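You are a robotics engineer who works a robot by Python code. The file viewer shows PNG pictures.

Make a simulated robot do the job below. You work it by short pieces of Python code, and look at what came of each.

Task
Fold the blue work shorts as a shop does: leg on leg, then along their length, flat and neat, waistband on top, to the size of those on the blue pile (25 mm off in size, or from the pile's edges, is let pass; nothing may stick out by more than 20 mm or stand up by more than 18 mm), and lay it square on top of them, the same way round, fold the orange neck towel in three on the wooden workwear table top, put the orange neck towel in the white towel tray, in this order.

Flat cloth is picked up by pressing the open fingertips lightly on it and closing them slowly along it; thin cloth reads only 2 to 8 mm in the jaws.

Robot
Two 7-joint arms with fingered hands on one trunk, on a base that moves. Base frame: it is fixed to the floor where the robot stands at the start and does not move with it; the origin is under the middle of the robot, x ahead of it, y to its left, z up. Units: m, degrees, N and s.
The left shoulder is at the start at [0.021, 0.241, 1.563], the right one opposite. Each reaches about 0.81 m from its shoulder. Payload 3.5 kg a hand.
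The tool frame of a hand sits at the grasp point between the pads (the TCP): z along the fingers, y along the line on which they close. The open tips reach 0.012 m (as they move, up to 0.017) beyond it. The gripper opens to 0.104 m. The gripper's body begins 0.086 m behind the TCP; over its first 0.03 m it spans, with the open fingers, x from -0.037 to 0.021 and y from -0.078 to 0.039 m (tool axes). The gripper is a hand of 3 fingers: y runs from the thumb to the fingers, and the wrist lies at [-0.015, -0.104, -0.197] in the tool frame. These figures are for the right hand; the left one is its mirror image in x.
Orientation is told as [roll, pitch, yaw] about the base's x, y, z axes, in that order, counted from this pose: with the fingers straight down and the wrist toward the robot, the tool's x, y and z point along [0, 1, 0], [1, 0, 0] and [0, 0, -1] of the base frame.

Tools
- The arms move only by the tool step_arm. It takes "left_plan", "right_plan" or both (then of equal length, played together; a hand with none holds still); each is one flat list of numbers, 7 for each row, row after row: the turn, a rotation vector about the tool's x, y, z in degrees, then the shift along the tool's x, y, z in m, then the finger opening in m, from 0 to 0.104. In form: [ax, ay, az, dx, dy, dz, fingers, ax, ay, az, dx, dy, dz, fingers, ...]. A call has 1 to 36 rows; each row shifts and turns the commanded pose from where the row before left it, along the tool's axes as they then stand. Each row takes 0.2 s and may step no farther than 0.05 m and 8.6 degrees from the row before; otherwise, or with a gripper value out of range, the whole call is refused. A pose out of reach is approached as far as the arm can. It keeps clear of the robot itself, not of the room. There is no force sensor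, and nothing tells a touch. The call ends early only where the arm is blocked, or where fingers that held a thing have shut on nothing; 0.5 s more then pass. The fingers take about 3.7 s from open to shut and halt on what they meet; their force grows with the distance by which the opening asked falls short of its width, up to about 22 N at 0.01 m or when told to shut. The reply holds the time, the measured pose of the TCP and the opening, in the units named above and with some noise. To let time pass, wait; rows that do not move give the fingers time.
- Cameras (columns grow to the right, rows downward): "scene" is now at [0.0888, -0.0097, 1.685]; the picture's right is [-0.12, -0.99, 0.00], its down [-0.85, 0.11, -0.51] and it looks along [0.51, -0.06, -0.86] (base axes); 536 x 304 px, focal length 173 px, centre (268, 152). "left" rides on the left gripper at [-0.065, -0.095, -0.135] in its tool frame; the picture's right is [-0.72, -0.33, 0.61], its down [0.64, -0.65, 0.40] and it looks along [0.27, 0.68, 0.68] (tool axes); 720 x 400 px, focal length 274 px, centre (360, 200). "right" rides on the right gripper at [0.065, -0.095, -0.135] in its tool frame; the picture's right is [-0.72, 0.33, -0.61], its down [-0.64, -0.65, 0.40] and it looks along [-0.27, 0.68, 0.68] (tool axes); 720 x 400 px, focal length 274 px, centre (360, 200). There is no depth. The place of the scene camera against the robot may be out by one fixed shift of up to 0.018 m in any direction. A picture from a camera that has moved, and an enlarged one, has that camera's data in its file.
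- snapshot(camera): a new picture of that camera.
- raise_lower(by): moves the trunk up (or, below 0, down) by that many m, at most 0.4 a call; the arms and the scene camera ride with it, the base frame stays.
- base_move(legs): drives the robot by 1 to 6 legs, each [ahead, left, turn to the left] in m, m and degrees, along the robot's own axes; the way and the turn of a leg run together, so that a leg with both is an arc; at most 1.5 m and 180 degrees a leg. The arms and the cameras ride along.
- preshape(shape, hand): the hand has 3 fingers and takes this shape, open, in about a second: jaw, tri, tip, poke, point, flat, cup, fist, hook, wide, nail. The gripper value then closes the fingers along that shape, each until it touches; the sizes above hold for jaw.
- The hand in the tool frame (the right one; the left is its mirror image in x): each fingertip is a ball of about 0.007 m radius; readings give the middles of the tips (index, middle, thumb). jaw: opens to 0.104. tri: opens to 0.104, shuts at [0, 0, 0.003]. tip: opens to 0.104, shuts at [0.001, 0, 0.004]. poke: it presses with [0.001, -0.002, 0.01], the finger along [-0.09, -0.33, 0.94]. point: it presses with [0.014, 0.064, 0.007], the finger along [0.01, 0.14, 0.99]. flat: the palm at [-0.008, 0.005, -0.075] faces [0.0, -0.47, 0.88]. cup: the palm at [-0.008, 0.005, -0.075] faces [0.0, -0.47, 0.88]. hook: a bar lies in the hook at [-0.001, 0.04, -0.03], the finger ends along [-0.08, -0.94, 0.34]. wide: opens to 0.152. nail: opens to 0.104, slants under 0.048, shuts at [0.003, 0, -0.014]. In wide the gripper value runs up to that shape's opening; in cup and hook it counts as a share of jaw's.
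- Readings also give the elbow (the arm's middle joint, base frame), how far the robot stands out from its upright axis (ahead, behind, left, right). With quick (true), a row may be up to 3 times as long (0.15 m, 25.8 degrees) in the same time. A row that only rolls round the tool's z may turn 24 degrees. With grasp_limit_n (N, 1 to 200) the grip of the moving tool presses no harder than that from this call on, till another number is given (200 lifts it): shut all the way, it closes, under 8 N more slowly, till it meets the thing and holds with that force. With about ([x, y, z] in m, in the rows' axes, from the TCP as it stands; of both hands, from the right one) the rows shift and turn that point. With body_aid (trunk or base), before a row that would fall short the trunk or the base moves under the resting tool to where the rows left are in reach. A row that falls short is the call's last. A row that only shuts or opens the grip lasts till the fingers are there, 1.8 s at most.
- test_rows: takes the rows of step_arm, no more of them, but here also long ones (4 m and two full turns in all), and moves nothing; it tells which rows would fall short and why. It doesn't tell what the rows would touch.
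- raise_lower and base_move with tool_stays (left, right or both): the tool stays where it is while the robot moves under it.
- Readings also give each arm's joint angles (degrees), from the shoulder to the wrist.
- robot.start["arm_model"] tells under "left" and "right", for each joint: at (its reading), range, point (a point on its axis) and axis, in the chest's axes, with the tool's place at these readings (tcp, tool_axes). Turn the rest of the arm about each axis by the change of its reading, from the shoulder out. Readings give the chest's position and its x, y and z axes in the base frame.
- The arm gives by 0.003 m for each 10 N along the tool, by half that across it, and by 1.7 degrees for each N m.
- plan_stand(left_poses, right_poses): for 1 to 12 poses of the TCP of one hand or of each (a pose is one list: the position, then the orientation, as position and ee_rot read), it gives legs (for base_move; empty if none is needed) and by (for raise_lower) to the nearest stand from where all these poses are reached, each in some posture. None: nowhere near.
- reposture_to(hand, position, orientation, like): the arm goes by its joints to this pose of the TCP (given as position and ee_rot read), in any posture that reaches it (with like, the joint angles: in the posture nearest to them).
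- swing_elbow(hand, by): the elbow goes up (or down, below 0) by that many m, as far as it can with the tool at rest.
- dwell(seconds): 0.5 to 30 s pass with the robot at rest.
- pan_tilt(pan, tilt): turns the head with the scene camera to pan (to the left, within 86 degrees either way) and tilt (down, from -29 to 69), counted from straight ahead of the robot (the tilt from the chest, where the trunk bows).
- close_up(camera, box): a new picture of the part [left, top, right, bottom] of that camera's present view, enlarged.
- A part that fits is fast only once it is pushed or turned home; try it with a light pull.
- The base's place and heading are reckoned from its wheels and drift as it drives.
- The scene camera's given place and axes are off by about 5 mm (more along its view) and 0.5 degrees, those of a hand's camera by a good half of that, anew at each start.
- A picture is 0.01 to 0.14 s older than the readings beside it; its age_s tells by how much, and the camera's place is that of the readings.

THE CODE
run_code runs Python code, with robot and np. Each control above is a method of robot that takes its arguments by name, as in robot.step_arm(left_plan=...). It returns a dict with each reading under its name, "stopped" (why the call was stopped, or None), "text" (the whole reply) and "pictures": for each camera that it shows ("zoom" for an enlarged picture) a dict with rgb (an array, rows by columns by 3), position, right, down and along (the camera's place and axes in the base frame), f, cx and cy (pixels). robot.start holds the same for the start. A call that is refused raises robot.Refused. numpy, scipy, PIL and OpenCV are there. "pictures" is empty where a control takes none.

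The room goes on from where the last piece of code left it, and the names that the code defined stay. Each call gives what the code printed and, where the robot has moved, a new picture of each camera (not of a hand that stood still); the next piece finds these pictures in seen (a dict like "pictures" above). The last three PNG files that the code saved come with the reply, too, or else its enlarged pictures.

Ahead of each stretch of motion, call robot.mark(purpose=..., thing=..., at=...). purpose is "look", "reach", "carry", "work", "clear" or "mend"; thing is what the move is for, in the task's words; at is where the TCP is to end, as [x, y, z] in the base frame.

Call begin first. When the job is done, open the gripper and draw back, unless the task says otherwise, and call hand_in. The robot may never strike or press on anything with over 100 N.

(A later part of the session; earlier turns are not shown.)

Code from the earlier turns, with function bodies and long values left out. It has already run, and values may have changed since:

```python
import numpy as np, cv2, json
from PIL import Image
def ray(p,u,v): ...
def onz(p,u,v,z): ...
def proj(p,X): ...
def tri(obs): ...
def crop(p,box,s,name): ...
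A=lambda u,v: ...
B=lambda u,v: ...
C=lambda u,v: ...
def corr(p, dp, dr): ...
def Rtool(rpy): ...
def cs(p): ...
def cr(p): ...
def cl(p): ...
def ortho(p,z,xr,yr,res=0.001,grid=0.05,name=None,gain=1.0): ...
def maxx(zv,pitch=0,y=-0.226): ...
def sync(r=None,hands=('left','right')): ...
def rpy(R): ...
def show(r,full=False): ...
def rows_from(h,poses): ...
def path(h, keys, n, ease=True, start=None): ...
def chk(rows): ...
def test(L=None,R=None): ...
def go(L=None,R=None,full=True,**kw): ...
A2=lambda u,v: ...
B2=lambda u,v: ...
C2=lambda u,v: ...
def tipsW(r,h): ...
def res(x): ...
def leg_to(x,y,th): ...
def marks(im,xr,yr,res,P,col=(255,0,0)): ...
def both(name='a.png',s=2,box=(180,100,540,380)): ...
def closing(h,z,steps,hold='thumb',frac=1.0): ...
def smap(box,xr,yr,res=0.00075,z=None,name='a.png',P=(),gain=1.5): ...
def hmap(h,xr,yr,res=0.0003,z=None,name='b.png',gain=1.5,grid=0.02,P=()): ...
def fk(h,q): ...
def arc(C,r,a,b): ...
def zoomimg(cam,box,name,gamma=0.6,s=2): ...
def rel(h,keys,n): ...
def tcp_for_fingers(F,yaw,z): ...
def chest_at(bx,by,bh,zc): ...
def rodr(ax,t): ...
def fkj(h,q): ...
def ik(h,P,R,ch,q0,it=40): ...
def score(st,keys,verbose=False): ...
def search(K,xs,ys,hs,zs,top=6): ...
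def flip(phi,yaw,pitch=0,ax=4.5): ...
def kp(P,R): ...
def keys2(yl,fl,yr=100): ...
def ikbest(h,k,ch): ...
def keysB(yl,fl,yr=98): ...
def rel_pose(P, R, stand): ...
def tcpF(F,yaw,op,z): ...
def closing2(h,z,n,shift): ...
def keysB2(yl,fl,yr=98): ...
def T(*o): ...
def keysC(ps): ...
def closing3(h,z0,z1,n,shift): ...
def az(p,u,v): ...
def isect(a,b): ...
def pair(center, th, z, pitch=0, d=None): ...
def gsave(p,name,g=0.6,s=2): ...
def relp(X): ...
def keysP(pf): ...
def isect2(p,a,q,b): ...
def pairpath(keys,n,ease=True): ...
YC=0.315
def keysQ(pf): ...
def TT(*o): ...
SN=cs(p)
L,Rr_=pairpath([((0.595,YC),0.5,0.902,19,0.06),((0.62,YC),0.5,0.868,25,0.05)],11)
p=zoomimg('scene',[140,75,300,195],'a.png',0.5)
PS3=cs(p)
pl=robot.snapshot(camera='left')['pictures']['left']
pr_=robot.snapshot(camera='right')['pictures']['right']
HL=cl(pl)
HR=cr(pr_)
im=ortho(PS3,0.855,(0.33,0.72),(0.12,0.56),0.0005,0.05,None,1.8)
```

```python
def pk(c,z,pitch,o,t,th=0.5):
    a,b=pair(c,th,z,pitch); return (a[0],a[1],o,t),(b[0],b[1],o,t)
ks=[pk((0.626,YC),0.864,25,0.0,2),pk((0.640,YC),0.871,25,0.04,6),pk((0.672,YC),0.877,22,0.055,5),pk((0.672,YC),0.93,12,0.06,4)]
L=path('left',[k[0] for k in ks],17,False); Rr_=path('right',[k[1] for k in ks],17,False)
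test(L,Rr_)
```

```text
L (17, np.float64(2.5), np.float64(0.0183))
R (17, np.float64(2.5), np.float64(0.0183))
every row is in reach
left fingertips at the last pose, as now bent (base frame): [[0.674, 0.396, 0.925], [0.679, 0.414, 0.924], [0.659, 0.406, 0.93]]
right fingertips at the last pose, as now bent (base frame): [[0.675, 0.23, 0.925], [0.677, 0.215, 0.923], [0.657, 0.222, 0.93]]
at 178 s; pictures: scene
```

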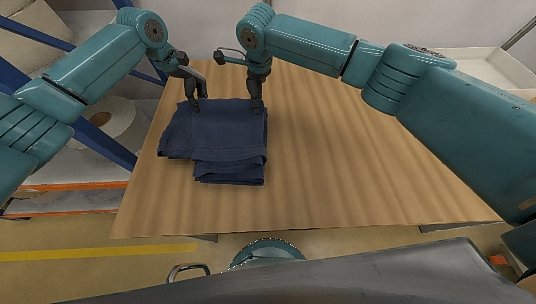

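```python
robot.mark(purpose='clear',thing='blue work shorts',at=[0.672,0.315,0.93])
ks=[pk((0.625,YC),0.865,25,0.008,2),pk((0.627,YC),0.866,25,0.02,3),pk((0.638,YC),0.871,25,0.042,4)]
L=path('left',[k[0] for k in ks],9,False); Rr_=path('right',[k[1] for k in ks],9,False)
r=go(L,Rr_)
p=zoomimg('scene',[140,75,300,195],'a.png',0.5); PS3=cs(p)
both('c.png')
```

```text
t 181.1 stopped None
  left [0.6376, 0.4052, 0.8712] [-7.4, 27.2, -17.4] open 0.0414 elbow [0.376, 0.518, 1.078] q [80.5, 16.5, -62.5, 52.6, 67.8, -85.1, 7.0]
     tips [[-0.0057, 0.0273, 0.0041], [0.0111, 0.0287, 0.0038], [0.0001, -0.0291, 0.0032]] cmd [0.6379 0.4054 0.871 ]
  right [0.6383, 0.2245, 0.8715] [0.7, 28.3, 2.7] open 0.0401 elbow [0.48, -0.022, 1.091] q [84.6, 6.9, -76.2, 59.7, 64.3, -87.5, 58.3]
     tips [[0.0063, 0.0278, 0.0042], [-0.0114, 0.0275, 0.0044], [-0.0004, -0.0292, 0.0032]] cmd [0.6381 0.2246 0.871 ]
  base [0.068, 0.1572, 10.1] out [0.68, 0.24, 0.38, 0.32] chest [0.1278, 0.1689, 1.1651] [0.9719, 0.1703, -0.1625] travel [-0.259, 0.495]
at 181 s; pictures: scene, right, left, a.png, c.png
```

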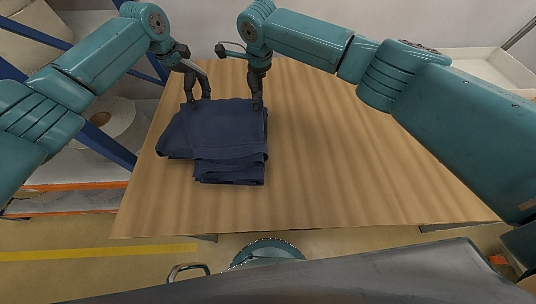

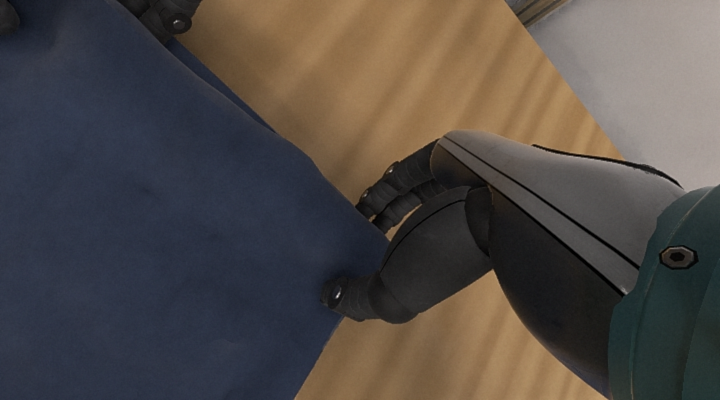

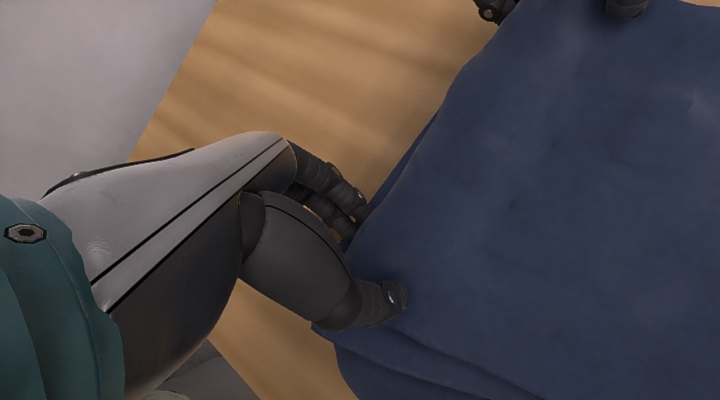

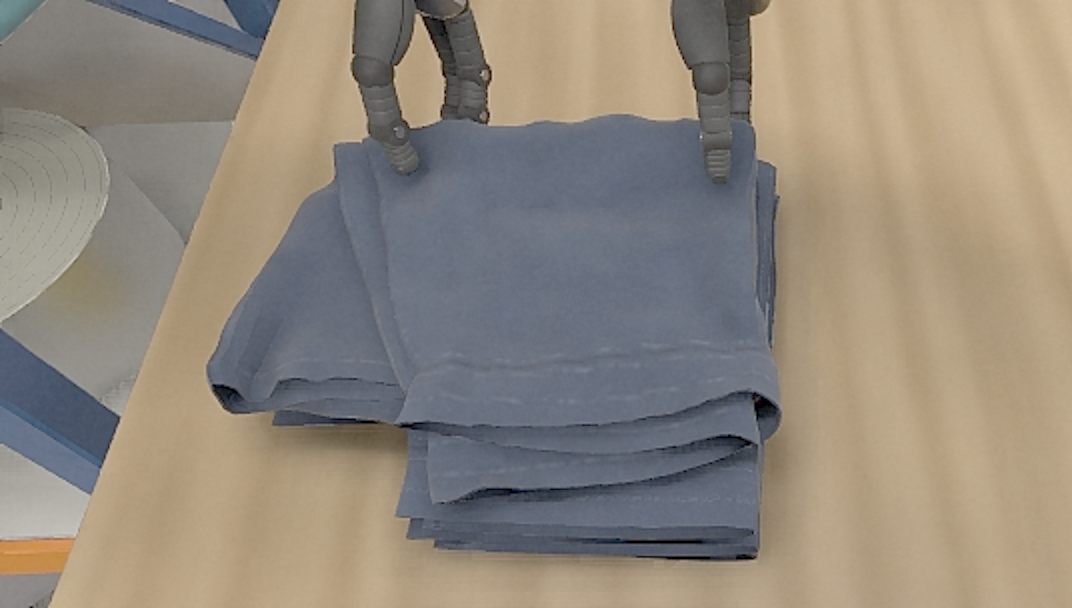

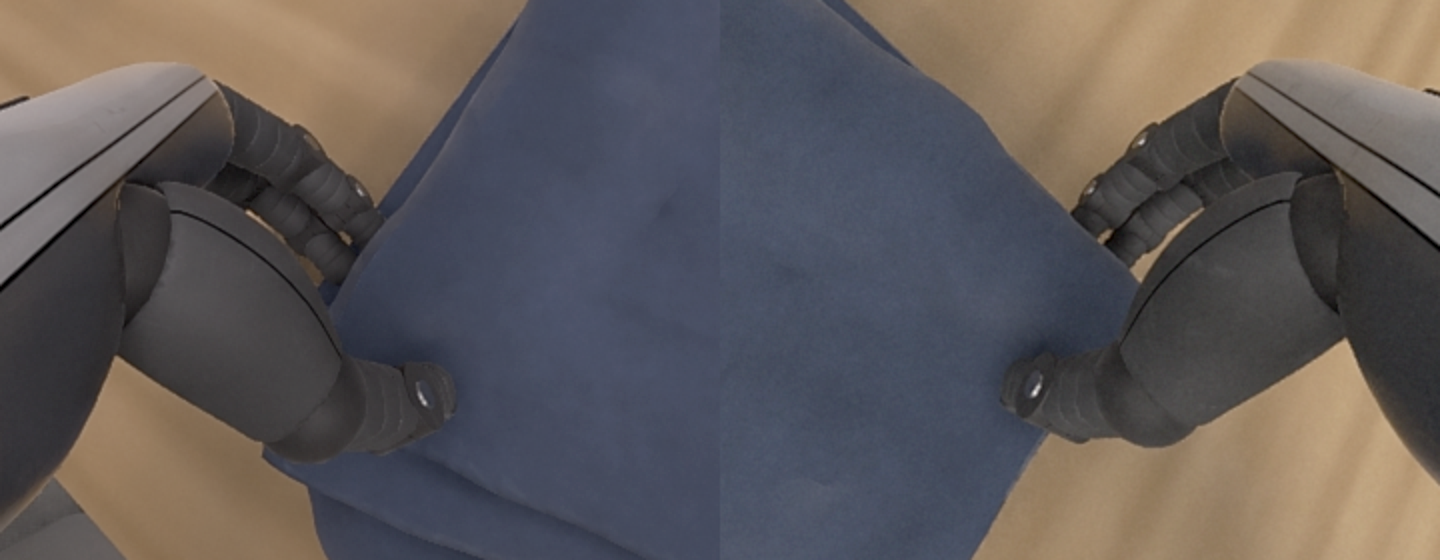

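```python
ks=[pk((0.657,YC),0.879,24,0.066,5),pk((0.655,YC),0.925,18,0.07,3),pk((0.60,YC),0.985,6,0.06,4),pk((0.555,YC),0.99,-3,0.05,4)]
L=path('left',[k[0] for k in ks],16,False); Rr_=path('right',[k[1] for k in ks],16,False)
test(L,Rr_)
r=go(L,Rr_)
p=zoomimg('scene',[140,75,300,195],'a.png',0.5); PS3=cs(p)
pl=robot.snapshot(camera='left')['pictures']['left']; pr_=robot.snapshot(camera='right')['pictures']['right']
gsave(pl,'b.png',0.5); gsave(pr_,'c.png',0.5); HL=cl(pl); HR=cr(pr_)
```

```text
L (16, np.float64(3.0), np.float64(0.0241))
R (16, np.float64(3.0), np.float64(0.0241))
every row is in reach
left fingertips at the last pose, as now bent (base frame): [[0.58, 0.392, 0.986], [0.585, 0.409, 0.986], [0.527, 0.413, 0.987]]
right fingertips at the last pose, as now bent (base frame): [[0.583, 0.232, 0.986], [0.584, 0.215, 0.986], [0.526, 0.224, 0.987]]
t 184.9 stopped None
  left [0.5552, 0.4054, 0.9897] [0.8, 0.2, -15.5] open 0.0497 elbow [0.286, 0.64, 1.085] q [75.4, 44.9, -55.3, 116.2, 58.9, -83.3, 35.6]
     tips [[-0.006, 0.0321, 0.0047], [0.0109, 0.032, 0.0039], [-0.0002, -0.0341, 0.0029]] cmd [0.5549 0.4054 0.99  ]
  right [0.5553, 0.2242, 0.9898] [0.0, -0.2, 2.6] open 0.0498 elbow [0.491, -0.07, 1.148] q [95.6, 16.3, -81.7, 111.0, 51.7, -103.4, 94.4]
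     tips [[0.0062, 0.0316, 0.0039], [-0.0108, 0.0318, 0.004], [0.0004, -0.0323, 0.003]] cmd [0.5551 0.2246 0.99  ]
  base [0.068, 0.1572, 10.1] out [0.59, 0.24, 0.51, 0.35] chest [0.1275, 0.1688, 1.1663] [0.9721, 0.1703, -0.1615] travel [-0.259, 0.495]
at 185 s; pictures: scene, right, left, a.png, b.png, c.png
```

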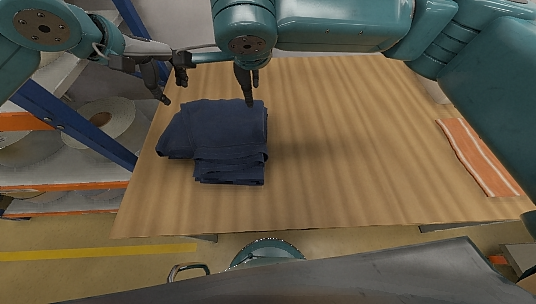

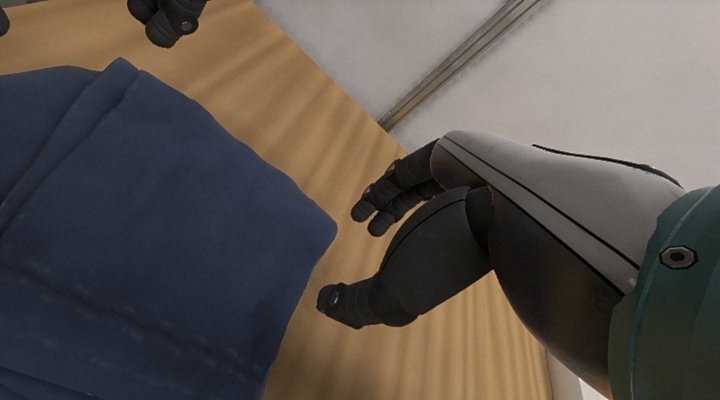

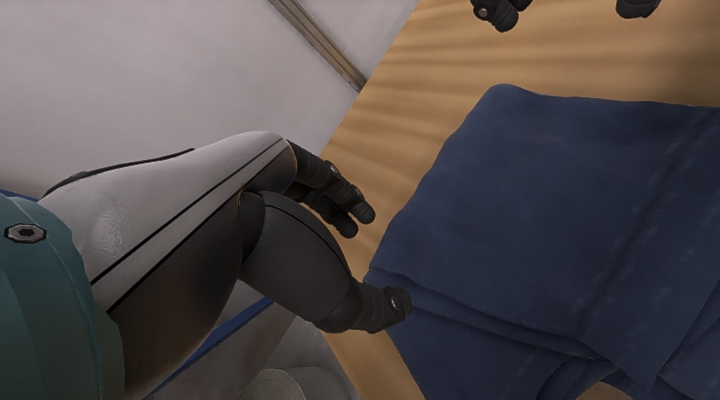

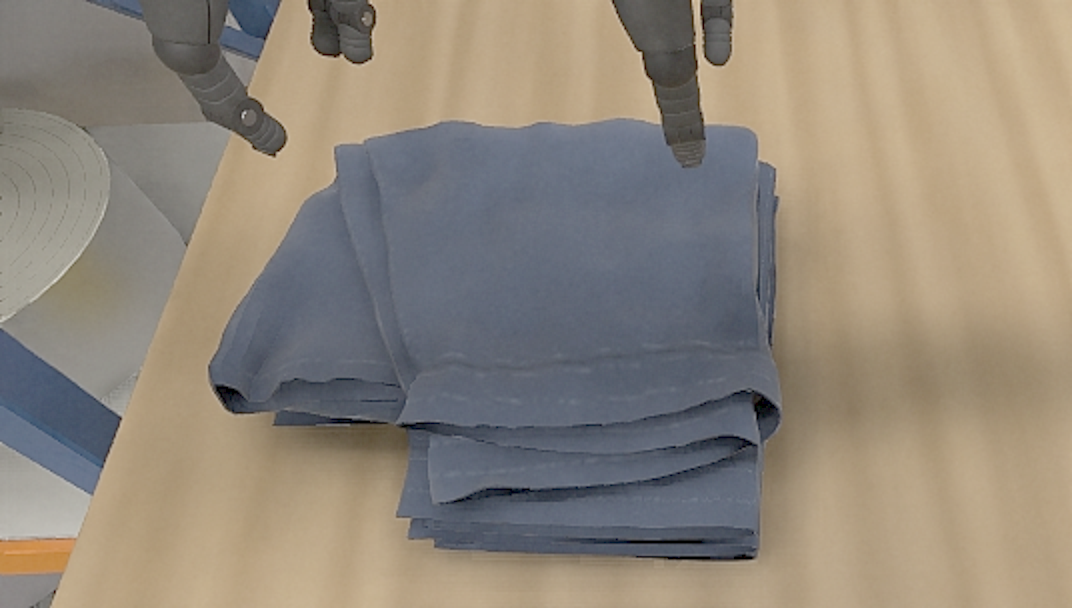

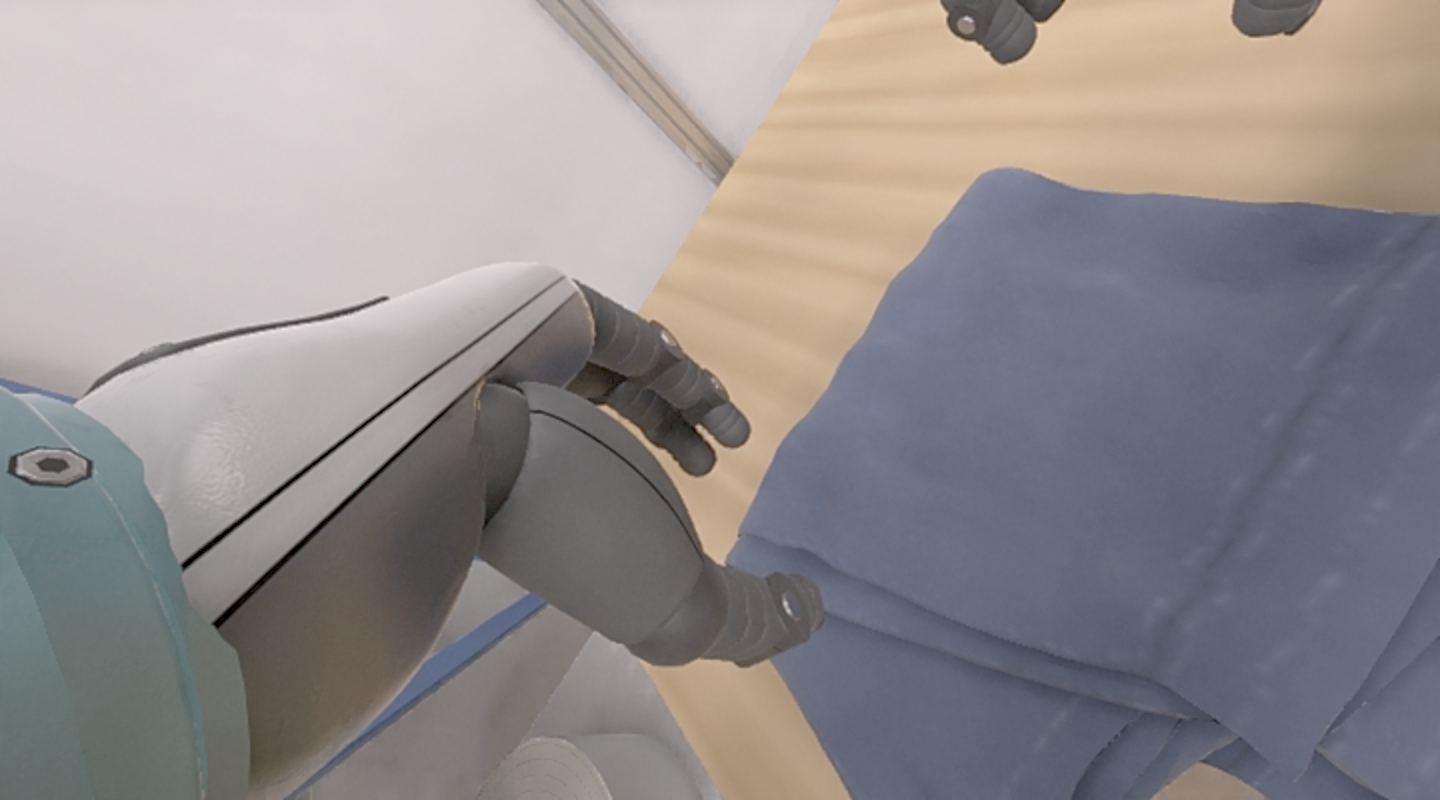

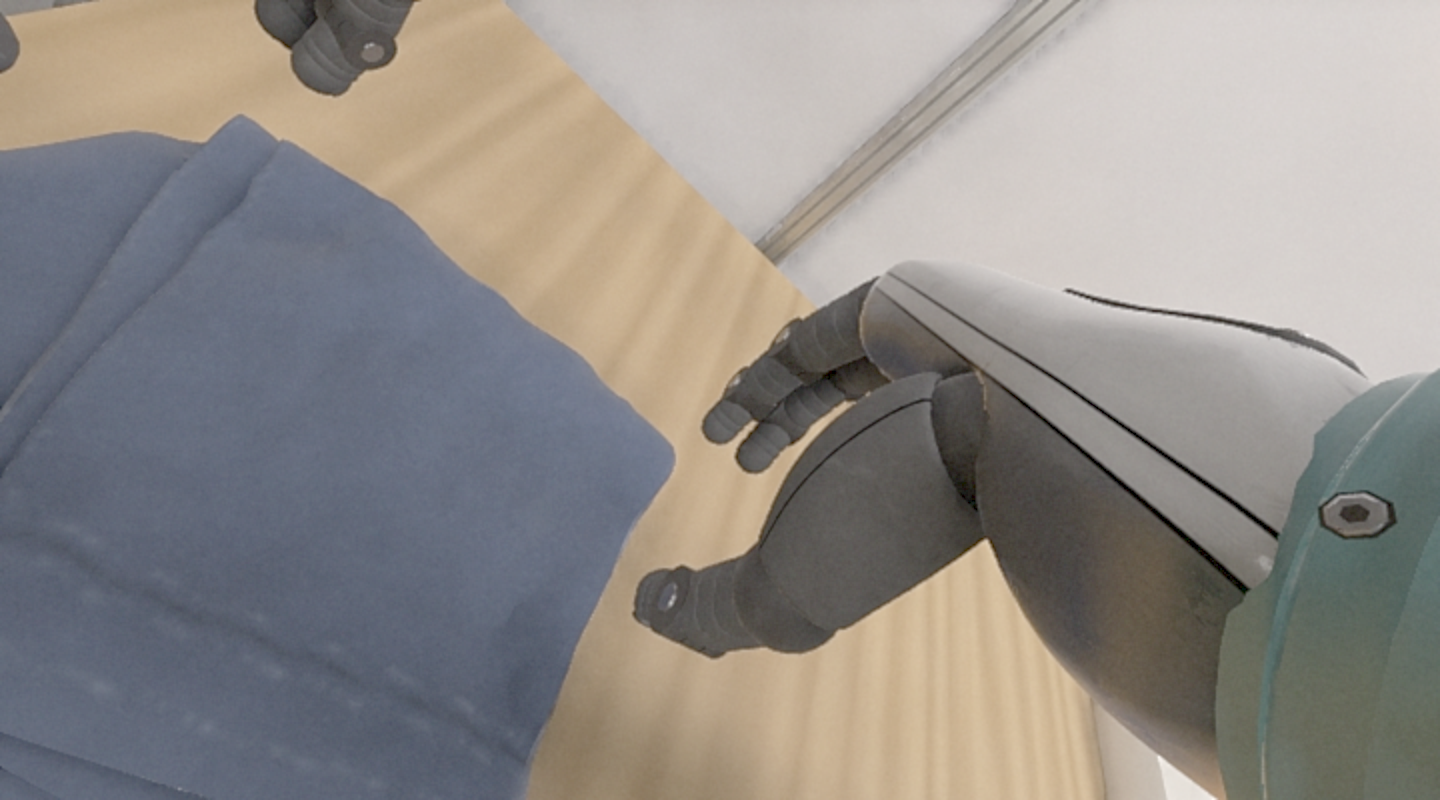

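```python
print('waistL top',TT((PS3,398,425),(HL,1297,780)))
print('foldL top',TT((PS3,367,140),(HL,740,537),(HR,283,140)))
print('foldL 2',TT((PS3,336,145),(HR,240,116)))
print('foldR',TT((PS3,750,130),(HL,1005,168),(HR,675,460)))
print('seamL',TT((PS3,420,378),(HL,1160,675)))
print('seamR',TT((PS3,765,348),(HL,1430,215),(HR,530,770)))
from scipy.ndimage import gaussian_filter, uniform_filter
def sweep(pics,xr,yr,res=0.001,zs=np.arange(0.825,0.92,0.002),win=19,hp=5):
    best=None; S=[]
    for z in zs:
        G=[];M=[]
        for p in pics:
            im=ortho(p,z,xr,yr,res,0,None,1).astype(np.float32); g=np.log(im.sum(2)+10); m=(im.sum(2)>0)&(im[...,2]>im[...,0]*1.15)
            g=gaussian_filter(g,1.0); g=g-gaussian_filter(g*m,hp)/np.maximum(gaussian_filter(m*1.0,hp),1e-3); G.append(g*m); M.append(m)
        s=0;w=0
        for i in range(len(G)):
            for j in range(i):
                m=(M[i]&M[j])*1.0; a=G[i]*m;b=G[j]*m; f=lambda v:gaussian_filter(v,win/3)
                c=f(a*b)/np.sqrt(f(a*a)*f(b*b)+1e-12); ww=f(m); s=s+c*ww*(ww>0.6); w=w+ww*(ww>0.6)
        S.append(s/np.maximum(w,1.0))
    S=np.array(S); return zs[S.argmax(0)],S.max(0)
def hshow(Z,C,xr,yr,res,name,z0=0.84,z1=0.90,thr=0.3,step=0.025):
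    im=cv2.applyColorMap(np.clip((Z-z0)/(z1-z0)*255,0,255).astype(np.uint8),cv2.COLORMAP_JET)[...,::-1].copy(); im[C<thr]=60
    im=cv2.resize(im,None,fx=2.5,fy=2.5,interpolation=cv2.INTER_NEAREST)
    for x in np.arange(np.ceil(xr[0]/step)*step,xr[1]-0.002,step):
        cv2.putText(im,'%.3f'%x,(0,int((xr[1]-x)/res*2.5)),0,0.4,(255,255,255),1)
        for y in np.arange(np.ceil(yr[0]/step)*step,yr[1]-0.002,step):
            i=min(int((xr[1]-x)/res),Z.shape[0]-1); j=min(int((yr[1]-y)/res),Z.shape[1]-1)
            if C[i,j]>thr: cv2.putText(im,'%d'%round((Z[i,j]-0.8)*1000),(int(j*2.5)-8,int(i*2.5)+4),0,0.45,(0,0,0),1)
    for y in np.arange(np.ceil(yr[0]/0.05)*0.05,yr[1],0.05): cv2.putText(im,'%.2f'%y,(int((yr[1]-y)/res*2.5)-14,12),0,0.4,(255,255,255),1)
    Image.fromarray(im).save(name)
zl=cl(robot.close_up(camera='left',box=[340,60,720,400])['pictures']['zoom']); zr=cr(robot.close_up(camera='right',box=[0,40,380,400])['pictures']['zoom'])
xr=(0.38,0.70); yr=(0.16,0.54)
Z,C=sweep([PS3,zl,zr],xr,yr,win=27); hshow(Z,C,xr,yr,0.001,'a.png')
```

```text
waistL top ([0.4309, 0.37, 0.8816], [[-1.1, 0.6], [-0.7, -2.5]])
foldL top ([0.6469, 0.4566, 0.8617], [[-1.9, 0.7], [-0.6, -1.5], [0.9, 1.8]])
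foldL 2 ([0.6373, 0.4698, 0.8678], [[-0.8, -0.2], [0.8, 1.1]])
foldR ([0.6442, 0.2055, 0.8803], [[-0.4, 1.6], [-1.6, -1.6], [-0.2, 0.4]])
seamL ([0.4658, 0.3707, 0.8704], [[-0.1, 0.1], [-0.1, -0.2]])
seamR ([0.4912, 0.1888, 0.8695], [[-0.7, 1.2], [3.0, -1.3], [1.3, -2.9]])
at 185 s; pictures: a.png
```

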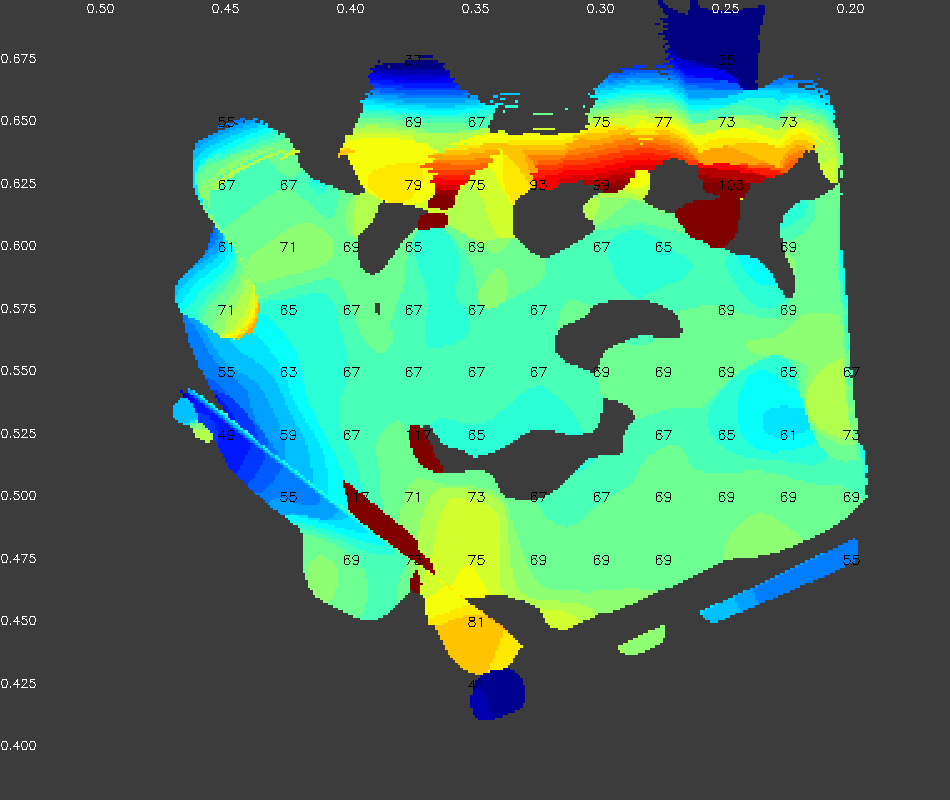

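```python
for nm,(u,v),zs_ in [('hem corner',(208,372),(0.85,0.86,0.87)),('hem low',(232,412),(0.835,0.845)),('lowL',(437,502),(0.842,0.85)),('A right',(750,393),(0.875,0.885)),('loop',(780,425),(0.855,0.865)),('BC right',(757,443),(0.85,0.86)),('C mid',(600,490),(0.845,0.855)),('pileL',(397,516),(0.837,)),('pileR',(755,530),(0.837,))]:
    print(nm,[onz(PS3,u/2,v/2,z).round(3).tolist() for z in zs_])
def Rf(yaw,pitch): return Rtool([0,pitch,yaw])
def keysX(ty):
    K={'left':[],'right':[]}
    for x,z,pt in [(0.36,0.875,-55),(0.46,0.865,-55),(0.58,0.98,-35),(0.70,1.05,-15),(0.42,0.875,-55)]:
        K['left'].append([x,0.35,z,0,pt,-ty]); K['right'].append([x,0.21,z,0,pt,ty])
    return K
print(score((0.068,0.157,10.1,1.165),keysX(15),True))
search(keysX(15),[-0.1,-0.04,0.02,0.068],[0.157,0.25],[0,10],[1.165,1.26])
p=zoomimg('scene',[185,135,280,192],'a.png',0.45)
```

```text
hem corner [[0.477, 0.501, 0.85], [0.471, 0.493, 0.86], [0.465, 0.485, 0.87]]
hem low [[0.46, 0.49, 0.835], [0.455, 0.482, 0.845]]
lowL [[0.407, 0.357, 0.842], [0.404, 0.354, 0.85]]
A right [[0.461, 0.194, 0.875], [0.455, 0.194, 0.885]]
loop [[0.453, 0.178, 0.855], [0.448, 0.178, 0.865]]
BC right [[0.445, 0.19, 0.85], [0.44, 0.19, 0.86]]
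C mid [[0.416, 0.272, 0.845], [0.412, 0.269, 0.855]]
pileL [[0.401, 0.379, 0.837]]
pileR [[0.4, 0.189, 0.837]]
left [0.36, 0.35, 0.875, 0, -55, -15] [-43.  18.  -8. 138. -30.  11.  35.] 0.0 6.3 [-0.12   0.461  0.964]
left [0.46, 0.35, 0.865, 0, -55, -15] [-18.  23. -17. 128. -30.  -3.  41.] 0.0 16.1 [-0.019  0.498  0.9  ]
left [0.58, 0.35, 0.98, 0, -35, -15] [ 41.  38. -40. 130.  15. -59.  39.] 0.0 14.4 [0.221 0.603 0.963]
left [0.7, 0.35, 1.05, 0, -15, -15] [ 84.  26. -57.  88.  49. -69.  29.] 0.0 46.2 [0.356 0.564 1.103]
left [0.42, 0.35, 0.875, 0, -55, -15] [ -4.  54. -48. 134. -83. -38. 106.] 0.0 10.1 [0.035 0.631 0.968]
right [0.36, 0.21, 0.875, 0, -55, 15] [ -10.   16.  -72.  122. -101.  -65.   79.] 0.0 22.0 [ 0.109 -0.138  0.878]
right [0.46, 0.21, 0.865, 0, -55, 15] [  1.  16. -62. 119. -85. -58.  78.] 0.0 24.8 [ 0.169 -0.129  0.866]
right [0.58, 0.21, 0.98, 0, -35, 15] [ 31.   4. -43. 129. -26. -84.  34.] 0.0 15.3 [ 0.317 -0.044  0.888]
right [0.7, 0.21, 1.05, 0, -15, 15] [ 77.  14. -49.  95.  23. -92.  46.] 0.0 23.0 [ 0.475 -0.066  1.065]
right [0.42, 0.21, 0.875, 0, -55, 15] [  4.  19. -73. 122. -87. -69.  77.] 0.0 21.7 [ 0.181 -0.138  0.868]
6.304146475766856
[(30.2, 0.02, 0.157, 10, 1.26), (28.9, 0.068, 0.157, 10, 1.26), (23.5, 0.02, 0.25, 10, 1.26), (21.4, 0.068, 0.25, 0, 1.26), (20.5, 0.02, 0.157, 0, 1.26), (20.1, 0.068, 0.157, 0, 1.26)]
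left [0.36, 0.35, 0.875, 0, -55, -15] [-27.  14. -12. 111. -25.  18.  30.] 0.0 32.8 [-0.113  0.447  0.995]
left [0.46, 0.35, 0.865, 0, -55, -15] [ -8.  14. -17.  97. -21.  13.  29.] 0.0 36.7 [-0.018  0.459  0.964]
left [0.58, 0.35, 0.98, 0, -35, -15] [ 37.  31. -46. 104.   8. -38.  37.] 0.0 40.0 [0.161 0.568 1.04 ]
left [0.7, 0.35, 1.05, 0, -15, -15] [ 76.  16. -60.  61.  48. -51.  16.] 0.0 36.1 [0.301 0.509 1.173]
left [0.42, 0.35, 0.875, 0, -55, -15] [-17.   7.  -9. 105. -53.  18.  56.] 0.0 30.2 [-0.062  0.421  0.97 ]
right [0.36, 0.21, 0.875, 0, -55, 15] [ -5.  15. -65. 101. -99. -61.  98.] 0.0 37.6 [ 0.084 -0.127  0.962]
right [0.46, 0.21, 0.865, 0, -55, 15] [  9.  15. -62.  93. -87. -57. 102.] 0.0 38.0 [ 0.158 -0.117  0.962]
right [0.58, 0.21, 0.98, 0, -35, 15] [ 31.  13. -48. 107. -25. -64.  53.] 0.0 36.2 [ 0.268 -0.092  0.998]
right [0.7, 0.21, 1.05, 0, -15, 15] [ 68.  11. -52.  73.  19. -70.  42.] 0.0 33.6 [ 0.391 -0.056  1.137]
right [0.42, 0.21, 0.875, 0, -55, 15] [  8.  17. -69.  98. -87. -64.  98.] 0.0 40.1 [ 0.15  -0.129  0.963]
at 185 s; pictures: a.png
```

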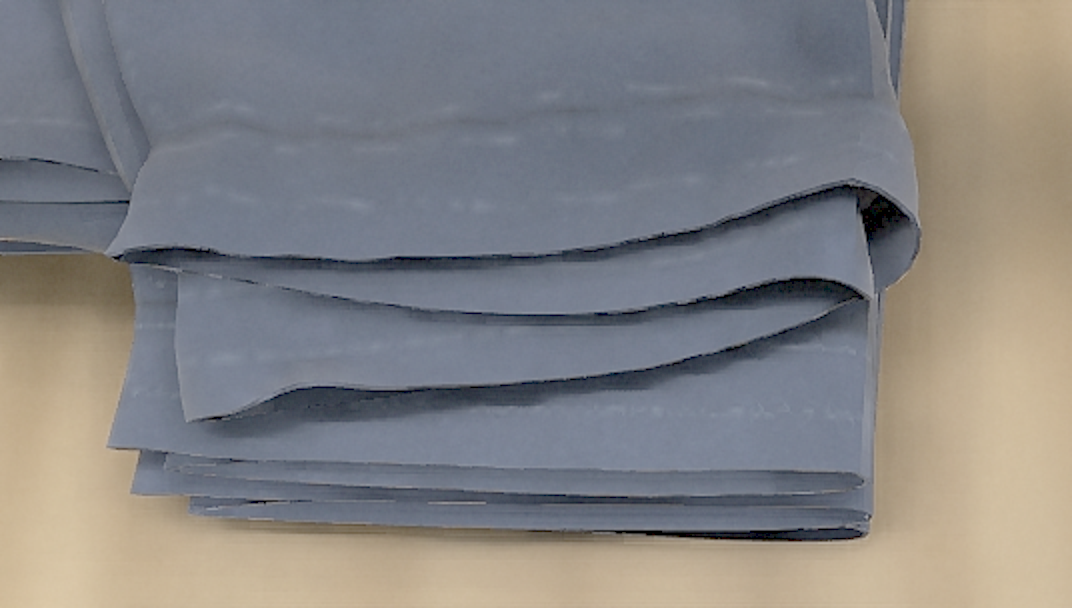

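```python
robot.mark(purpose='mend',thing='blue work shorts',at=[0.39,0.28,0.88])
r=robot.raise_lower(by=0.1,tool_stays='both'); show(r); sync(r)
def tcpT(Tp,R,op):
    # TCP that puts the thumb tip's middle at Tp
    return np.array(Tp)-R@np.array([0,-(op/2+0.008),0.003])
RL=Rf(-16,-55); RR=Rf(16,-55); OPN=0.056
PLp=tcpT([0.372,0.352,0.85],RL,OPN); PRp=tcpT([0.378,0.197,0.85],RR,OPN); print(PLp,PRp)
L=path('left',[((0.44,0.375,0.96),Rf(-16,-35),OPN),(PLp,RL,OPN)],16); Rr_=path('right',[((0.44,0.21,0.96),Rf(12,-35),OPN),(PRp,RR,OPN)],16)
test(L,Rr_)
```

```text
t 187.1 stopped None
  left [0.5549, 0.4053, 0.9896] [0.7, 0.3, -15.5] open 0.0497 elbow [0.25, 0.628, 1.149] q [63.1, 43.8, -63.0, 107.6, 49.6, -68.9, 33.0]
  right [0.5555, 0.2247, 0.9891] [0.0, -0.1, 2.6] open 0.0498 elbow [0.459, -0.074, 1.203] q [83.6, 16.1, -91.8, 103.1, 41.3, -90.9, 95.1]
  base [0.068, 0.1572, 10.1] out [0.59, 0.24, 0.5, 0.35] chest [0.1005, 0.1641, 1.2641] [0.9814, 0.1719, -0.0855] travel [-0.359, 0.395]
[0.3894866 0.3469858 0.8812102] [0.3954866 0.2020142 0.8812102]
L (16, np.float64(4.52), np.float64(0.0183))
R (16, np.float64(4.62), np.float64(0.0172))
right hand would fall short: row 8, 9, 10, 11, 12, 13, 14, 15, 16 (row 8: the arm would meet the robot's body; short by 0.006 m and 2.0 degrees; another posture of the arm reaches the last pose; with body_aid the robot looks for a place from which the rows are in reach)
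left fingertips at the last pose, as now bent (base frame): [[0.409, 0.336, 0.905], [0.413, 0.352, 0.905], [0.374, 0.352, 0.852]]
right fingertips at the last pose, as now bent (base frame): [[0.414, 0.214, 0.906], [0.419, 0.198, 0.906], [0.38, 0.198, 0.854]]
at 187 s; pictures: scene
```

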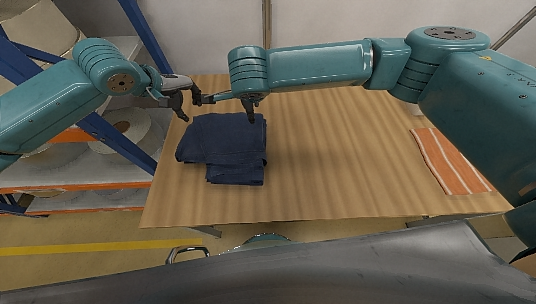

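```python
def test_at(stand,KL,KR,nper=3):
    Ls=[rel_pose(P,R,stand)+(o,1) for P,R,o in KL]; Rs=[rel_pose(P,R,stand)+(o,1) for P,R,o in KR]
    n=min(36,nper*len(Ls))
    kw=dict(left_plan=rows_from('left',path('left',Ls,n,False)),right_plan=rows_from('right',path('right',Rs,n,False)))
    t=robot.test_rows(**kw)['text']; print(stand,[l for l in t.split('\n') if 'fingertips' not in l])
TY=18
def seqX():
    KL=[];KR=[]
    for x,z,pt in [(0.39,0.88,-55),(0.455,0.86,-55),(0.57,0.98,-38),(0.73,1.085,-25),(0.57,0.98,-38),(0.43,0.865,-55),(0.38,0.885,-55)]:
        KL.append(([x,0.35,z],Rf(-TY,pt),0.05)); KR.append(([x,0.215,z],Rf(TY,pt),0.05))
    return KL,KR
KL,KR=seqX()
for st in [(0.02,0.27,0),(-0.02,0.27,0),(-0.02,0.22,5),(-0.05,0.25,2)]:
    test_at(st,KL,KR,4)
K={'left':[[round(float(v),3) for v in kp(P,R)] for P,R,o in KL],'right':[[round(float(v),3) for v in kp(P,R)] for P,R,o in KR]}
print(score((-0.02,0.27,0,1.264),K,True))
```

```text
(0.02, 0.27, 0) ['every row is in reach']
(-0.02, 0.27, 0) ['every row is in reach']
(-0.02, 0.22, 5) ['every row is in reach']
(-0.05, 0.25, 2) ['every row is in reach']
left [0.39, 0.35, 0.88, 0.0, -55.0, -18.0] [-22.  -2. -13. 106. -37.  13.  29.] 0.0 20.6 [-0.08   0.492  0.981]
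left [0.455, 0.35, 0.86, 0.0, -55.0, -18.0] [ -9.  -0. -14.  93. -22.  12.  18.] 0.0 22.5 [-0.012  0.501  0.963]
left [0.57, 0.35, 0.98, 0.0, -38.0, -18.0] [ 27.  18. -34. 103.  -4. -41.  31.] 0.0 40.6 [0.162 0.587 1.   ]
left [0.73, 0.35, 1.085, 0.0, -25.0, -18.0] [ 73.  10. -49.  54.  33. -44.  18.] 0.0 29.0 [0.318 0.541 1.169]
left [0.57, 0.35, 0.98, 0.0, -38.0, -18.0] [ 34.  26. -47. 103.  -9. -42.  49.] 0.0 41.1 [0.186 0.624 1.027]
left [0.43, 0.35, 0.865, 0.0, -55.0, -18.0] [-14.  -4. -11.  98. -39.  14.  32.] 0.0 19.3 [-0.04   0.486  0.969]
left [0.38, 0.35, 0.885, 0.0, -55.0, -18.0] [-23.   0. -15. 109. -25.  11.  18.] 0.0 23.2 [-0.087  0.504  0.984]
right [0.39, 0.215, 0.88, -0.0, -55.0, 18.0] [-22.  -6. -15. 105. -36.  13.  24.] 0.0 17.3 [-0.078  0.067  0.982]
right [0.455, 0.215, 0.86, -0.0, -55.0, 18.0] [ -8.  -3. -16.  92. -17.  12.  10.] 0.0 19.6 [-0.009  0.055  0.963]
right [0.57, 0.215, 0.98, 0.0, -38.0, 18.0] [ 26.  12. -34. 101.  -7. -42.  29.] 0.0 35.4 [ 0.163 -0.02   0.994]
right [0.73, 0.215, 1.085, 0.0, -25.0, 18.0] [ 74.   6. -49.  51.  31. -44.  20.] 0.0 26.3 [0.321 0.018 1.173]
right [0.57, 0.215, 0.98, 0.0, -38.0, 18.0] [ 36.  23. -49. 101. -12. -44.  51.] 0.0 42.7 [ 0.196 -0.067  1.027]
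right [0.43, 0.215, 0.865, -0.0, -55.0, 18.0] [  8.  25. -56.  97. -93. -39. 113.] 0.0 47.4 [ 0.062 -0.079  0.981]
right [0.38, 0.215, 0.885, -0.0, -55.0, 18.0] [  4.  31. -61. 107. -89. -46. 106.] 0.0 36.9 [ 0.043 -0.103  0.99 ]
17.29105740644843
at 187 s; pictures: scene
```

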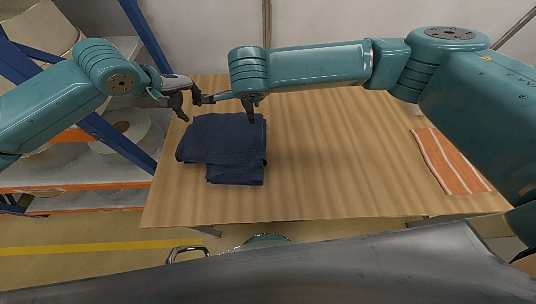

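```python
lg=leg_to(-0.015,0.255,1.5); print(lg)
r=robot.base_move(legs=[lg]); show(r); sync(r)
SN=cs(robot.snapshot(camera='scene')['pictures']['scene'])
RL=Rf(-TY,-55); RR=Rf(TY,-55)
PLp=tcpT([0.365,0.35,0.852],RL,OPN); PRp=tcpT([0.37,0.2,0.852],RR,OPN); print(PLp,PRp)
L=path('left',[((0.415,0.375,0.945),Rf(-TY,-33),OPN),(PLp,RL,OPN)],14); Rr_=path('right',[((0.415,0.215,0.945),Rf(10,-33),OPN),(PRp,RR,OPN)],14)
test(L,Rr_)
p=zoomimg('scene',[150,70,330,200],'a.png',0.5); PS4=cs(p)
```

```text
[-0.07276007575426376, 0.10578628271559144, -8.6]
t 188.7 stopped None
  left [0.501, 0.4299, 0.99] [0.7, 0.2, -23.9] open 0.0497 elbow [0.232, 0.694, 1.149] q [63.1, 43.8, -63.0, 107.6, 49.6, -68.9, 33.0]
  right [0.4753, 0.2511, 0.9899] [0.0, -0.2, -5.8] open 0.0498 elbow [0.336, -0.031, 1.204] q [83.7, 16.2, -91.8, 103.1, 41.4, -91.0, 95.1]
  base [-0.0102, 0.2533, 1.5] out [0.59, 0.24, 0.5, 0.35] chest [0.0161, 0.2578, 1.2642] [0.996, 0.0265, -0.085] travel [-0.358, 0.396]
[0.38230095 0.34437858 0.8832102 ] [0.38730095 0.20562142 0.8832102 ]
L (14, np.float64(5.2), np.float64(0.0167))
R (14, np.float64(5.57), np.float64(0.0138))
every row is in reach
left fingertips at the last pose, as now bent (base frame): [[0.401, 0.332, 0.907], [0.407, 0.348, 0.907], [0.367, 0.349, 0.854]]
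right fingertips at the last pose, as now bent (base frame): [[0.406, 0.218, 0.907], [0.412, 0.202, 0.907], [0.372, 0.2, 0.855]]
at 189 s; pictures: scene, right, left, a.png
```

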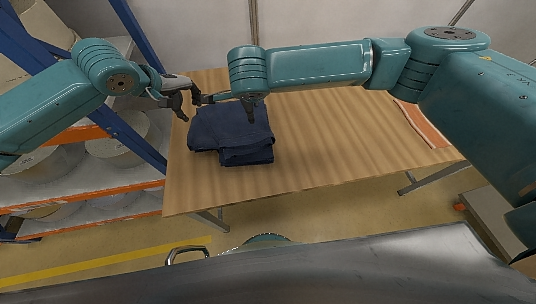

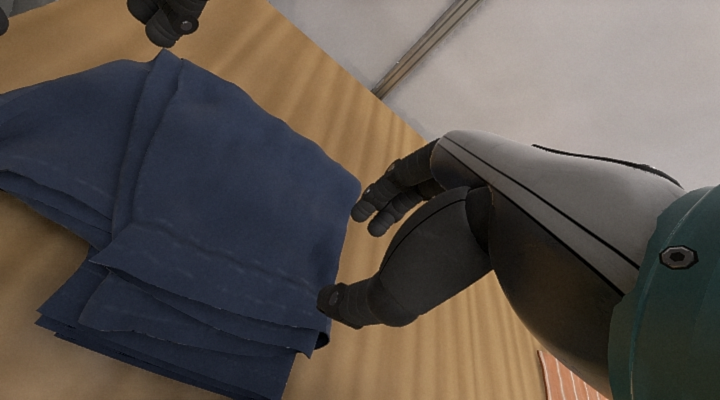

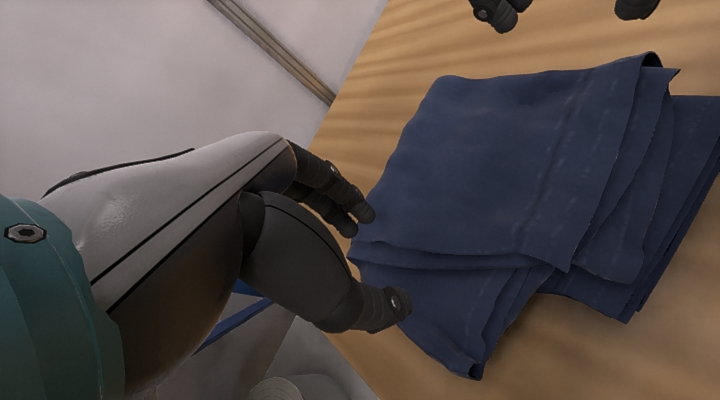

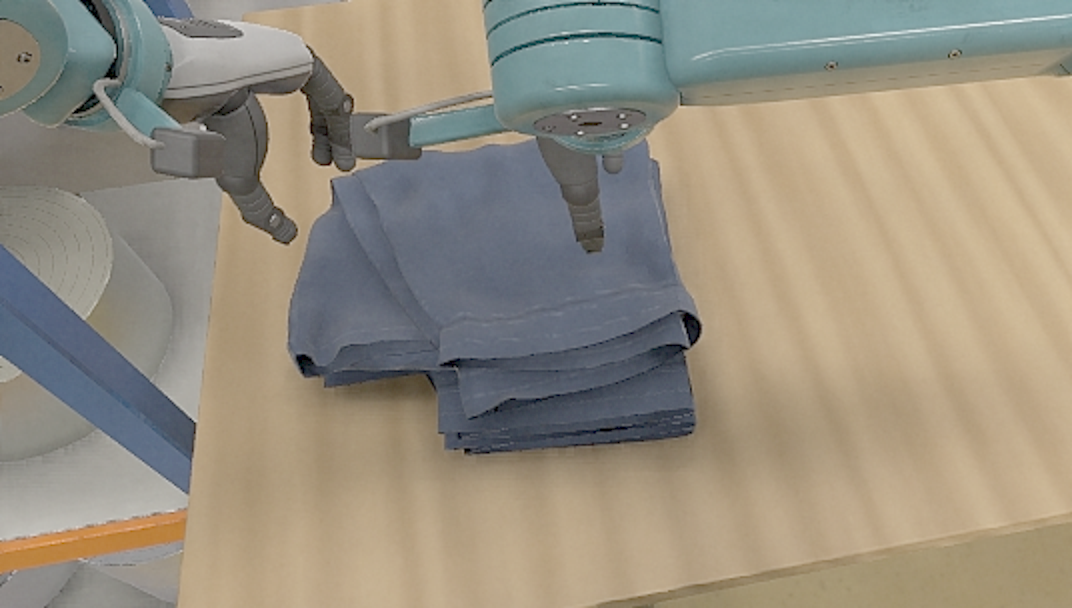

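```python
ZL=cl(zoomimg('left',[400,30,720,400],'b.png',0.45)); ZR=cr(zoomimg('right',[0,30,380,400],'c.png',0.45))
print(ZL['rgb'].shape,ZR['rgb'].shape)
```

```text
(400, 720, 3) (400, 720, 3)
at 189 s; pictures: b.png, c.png
```

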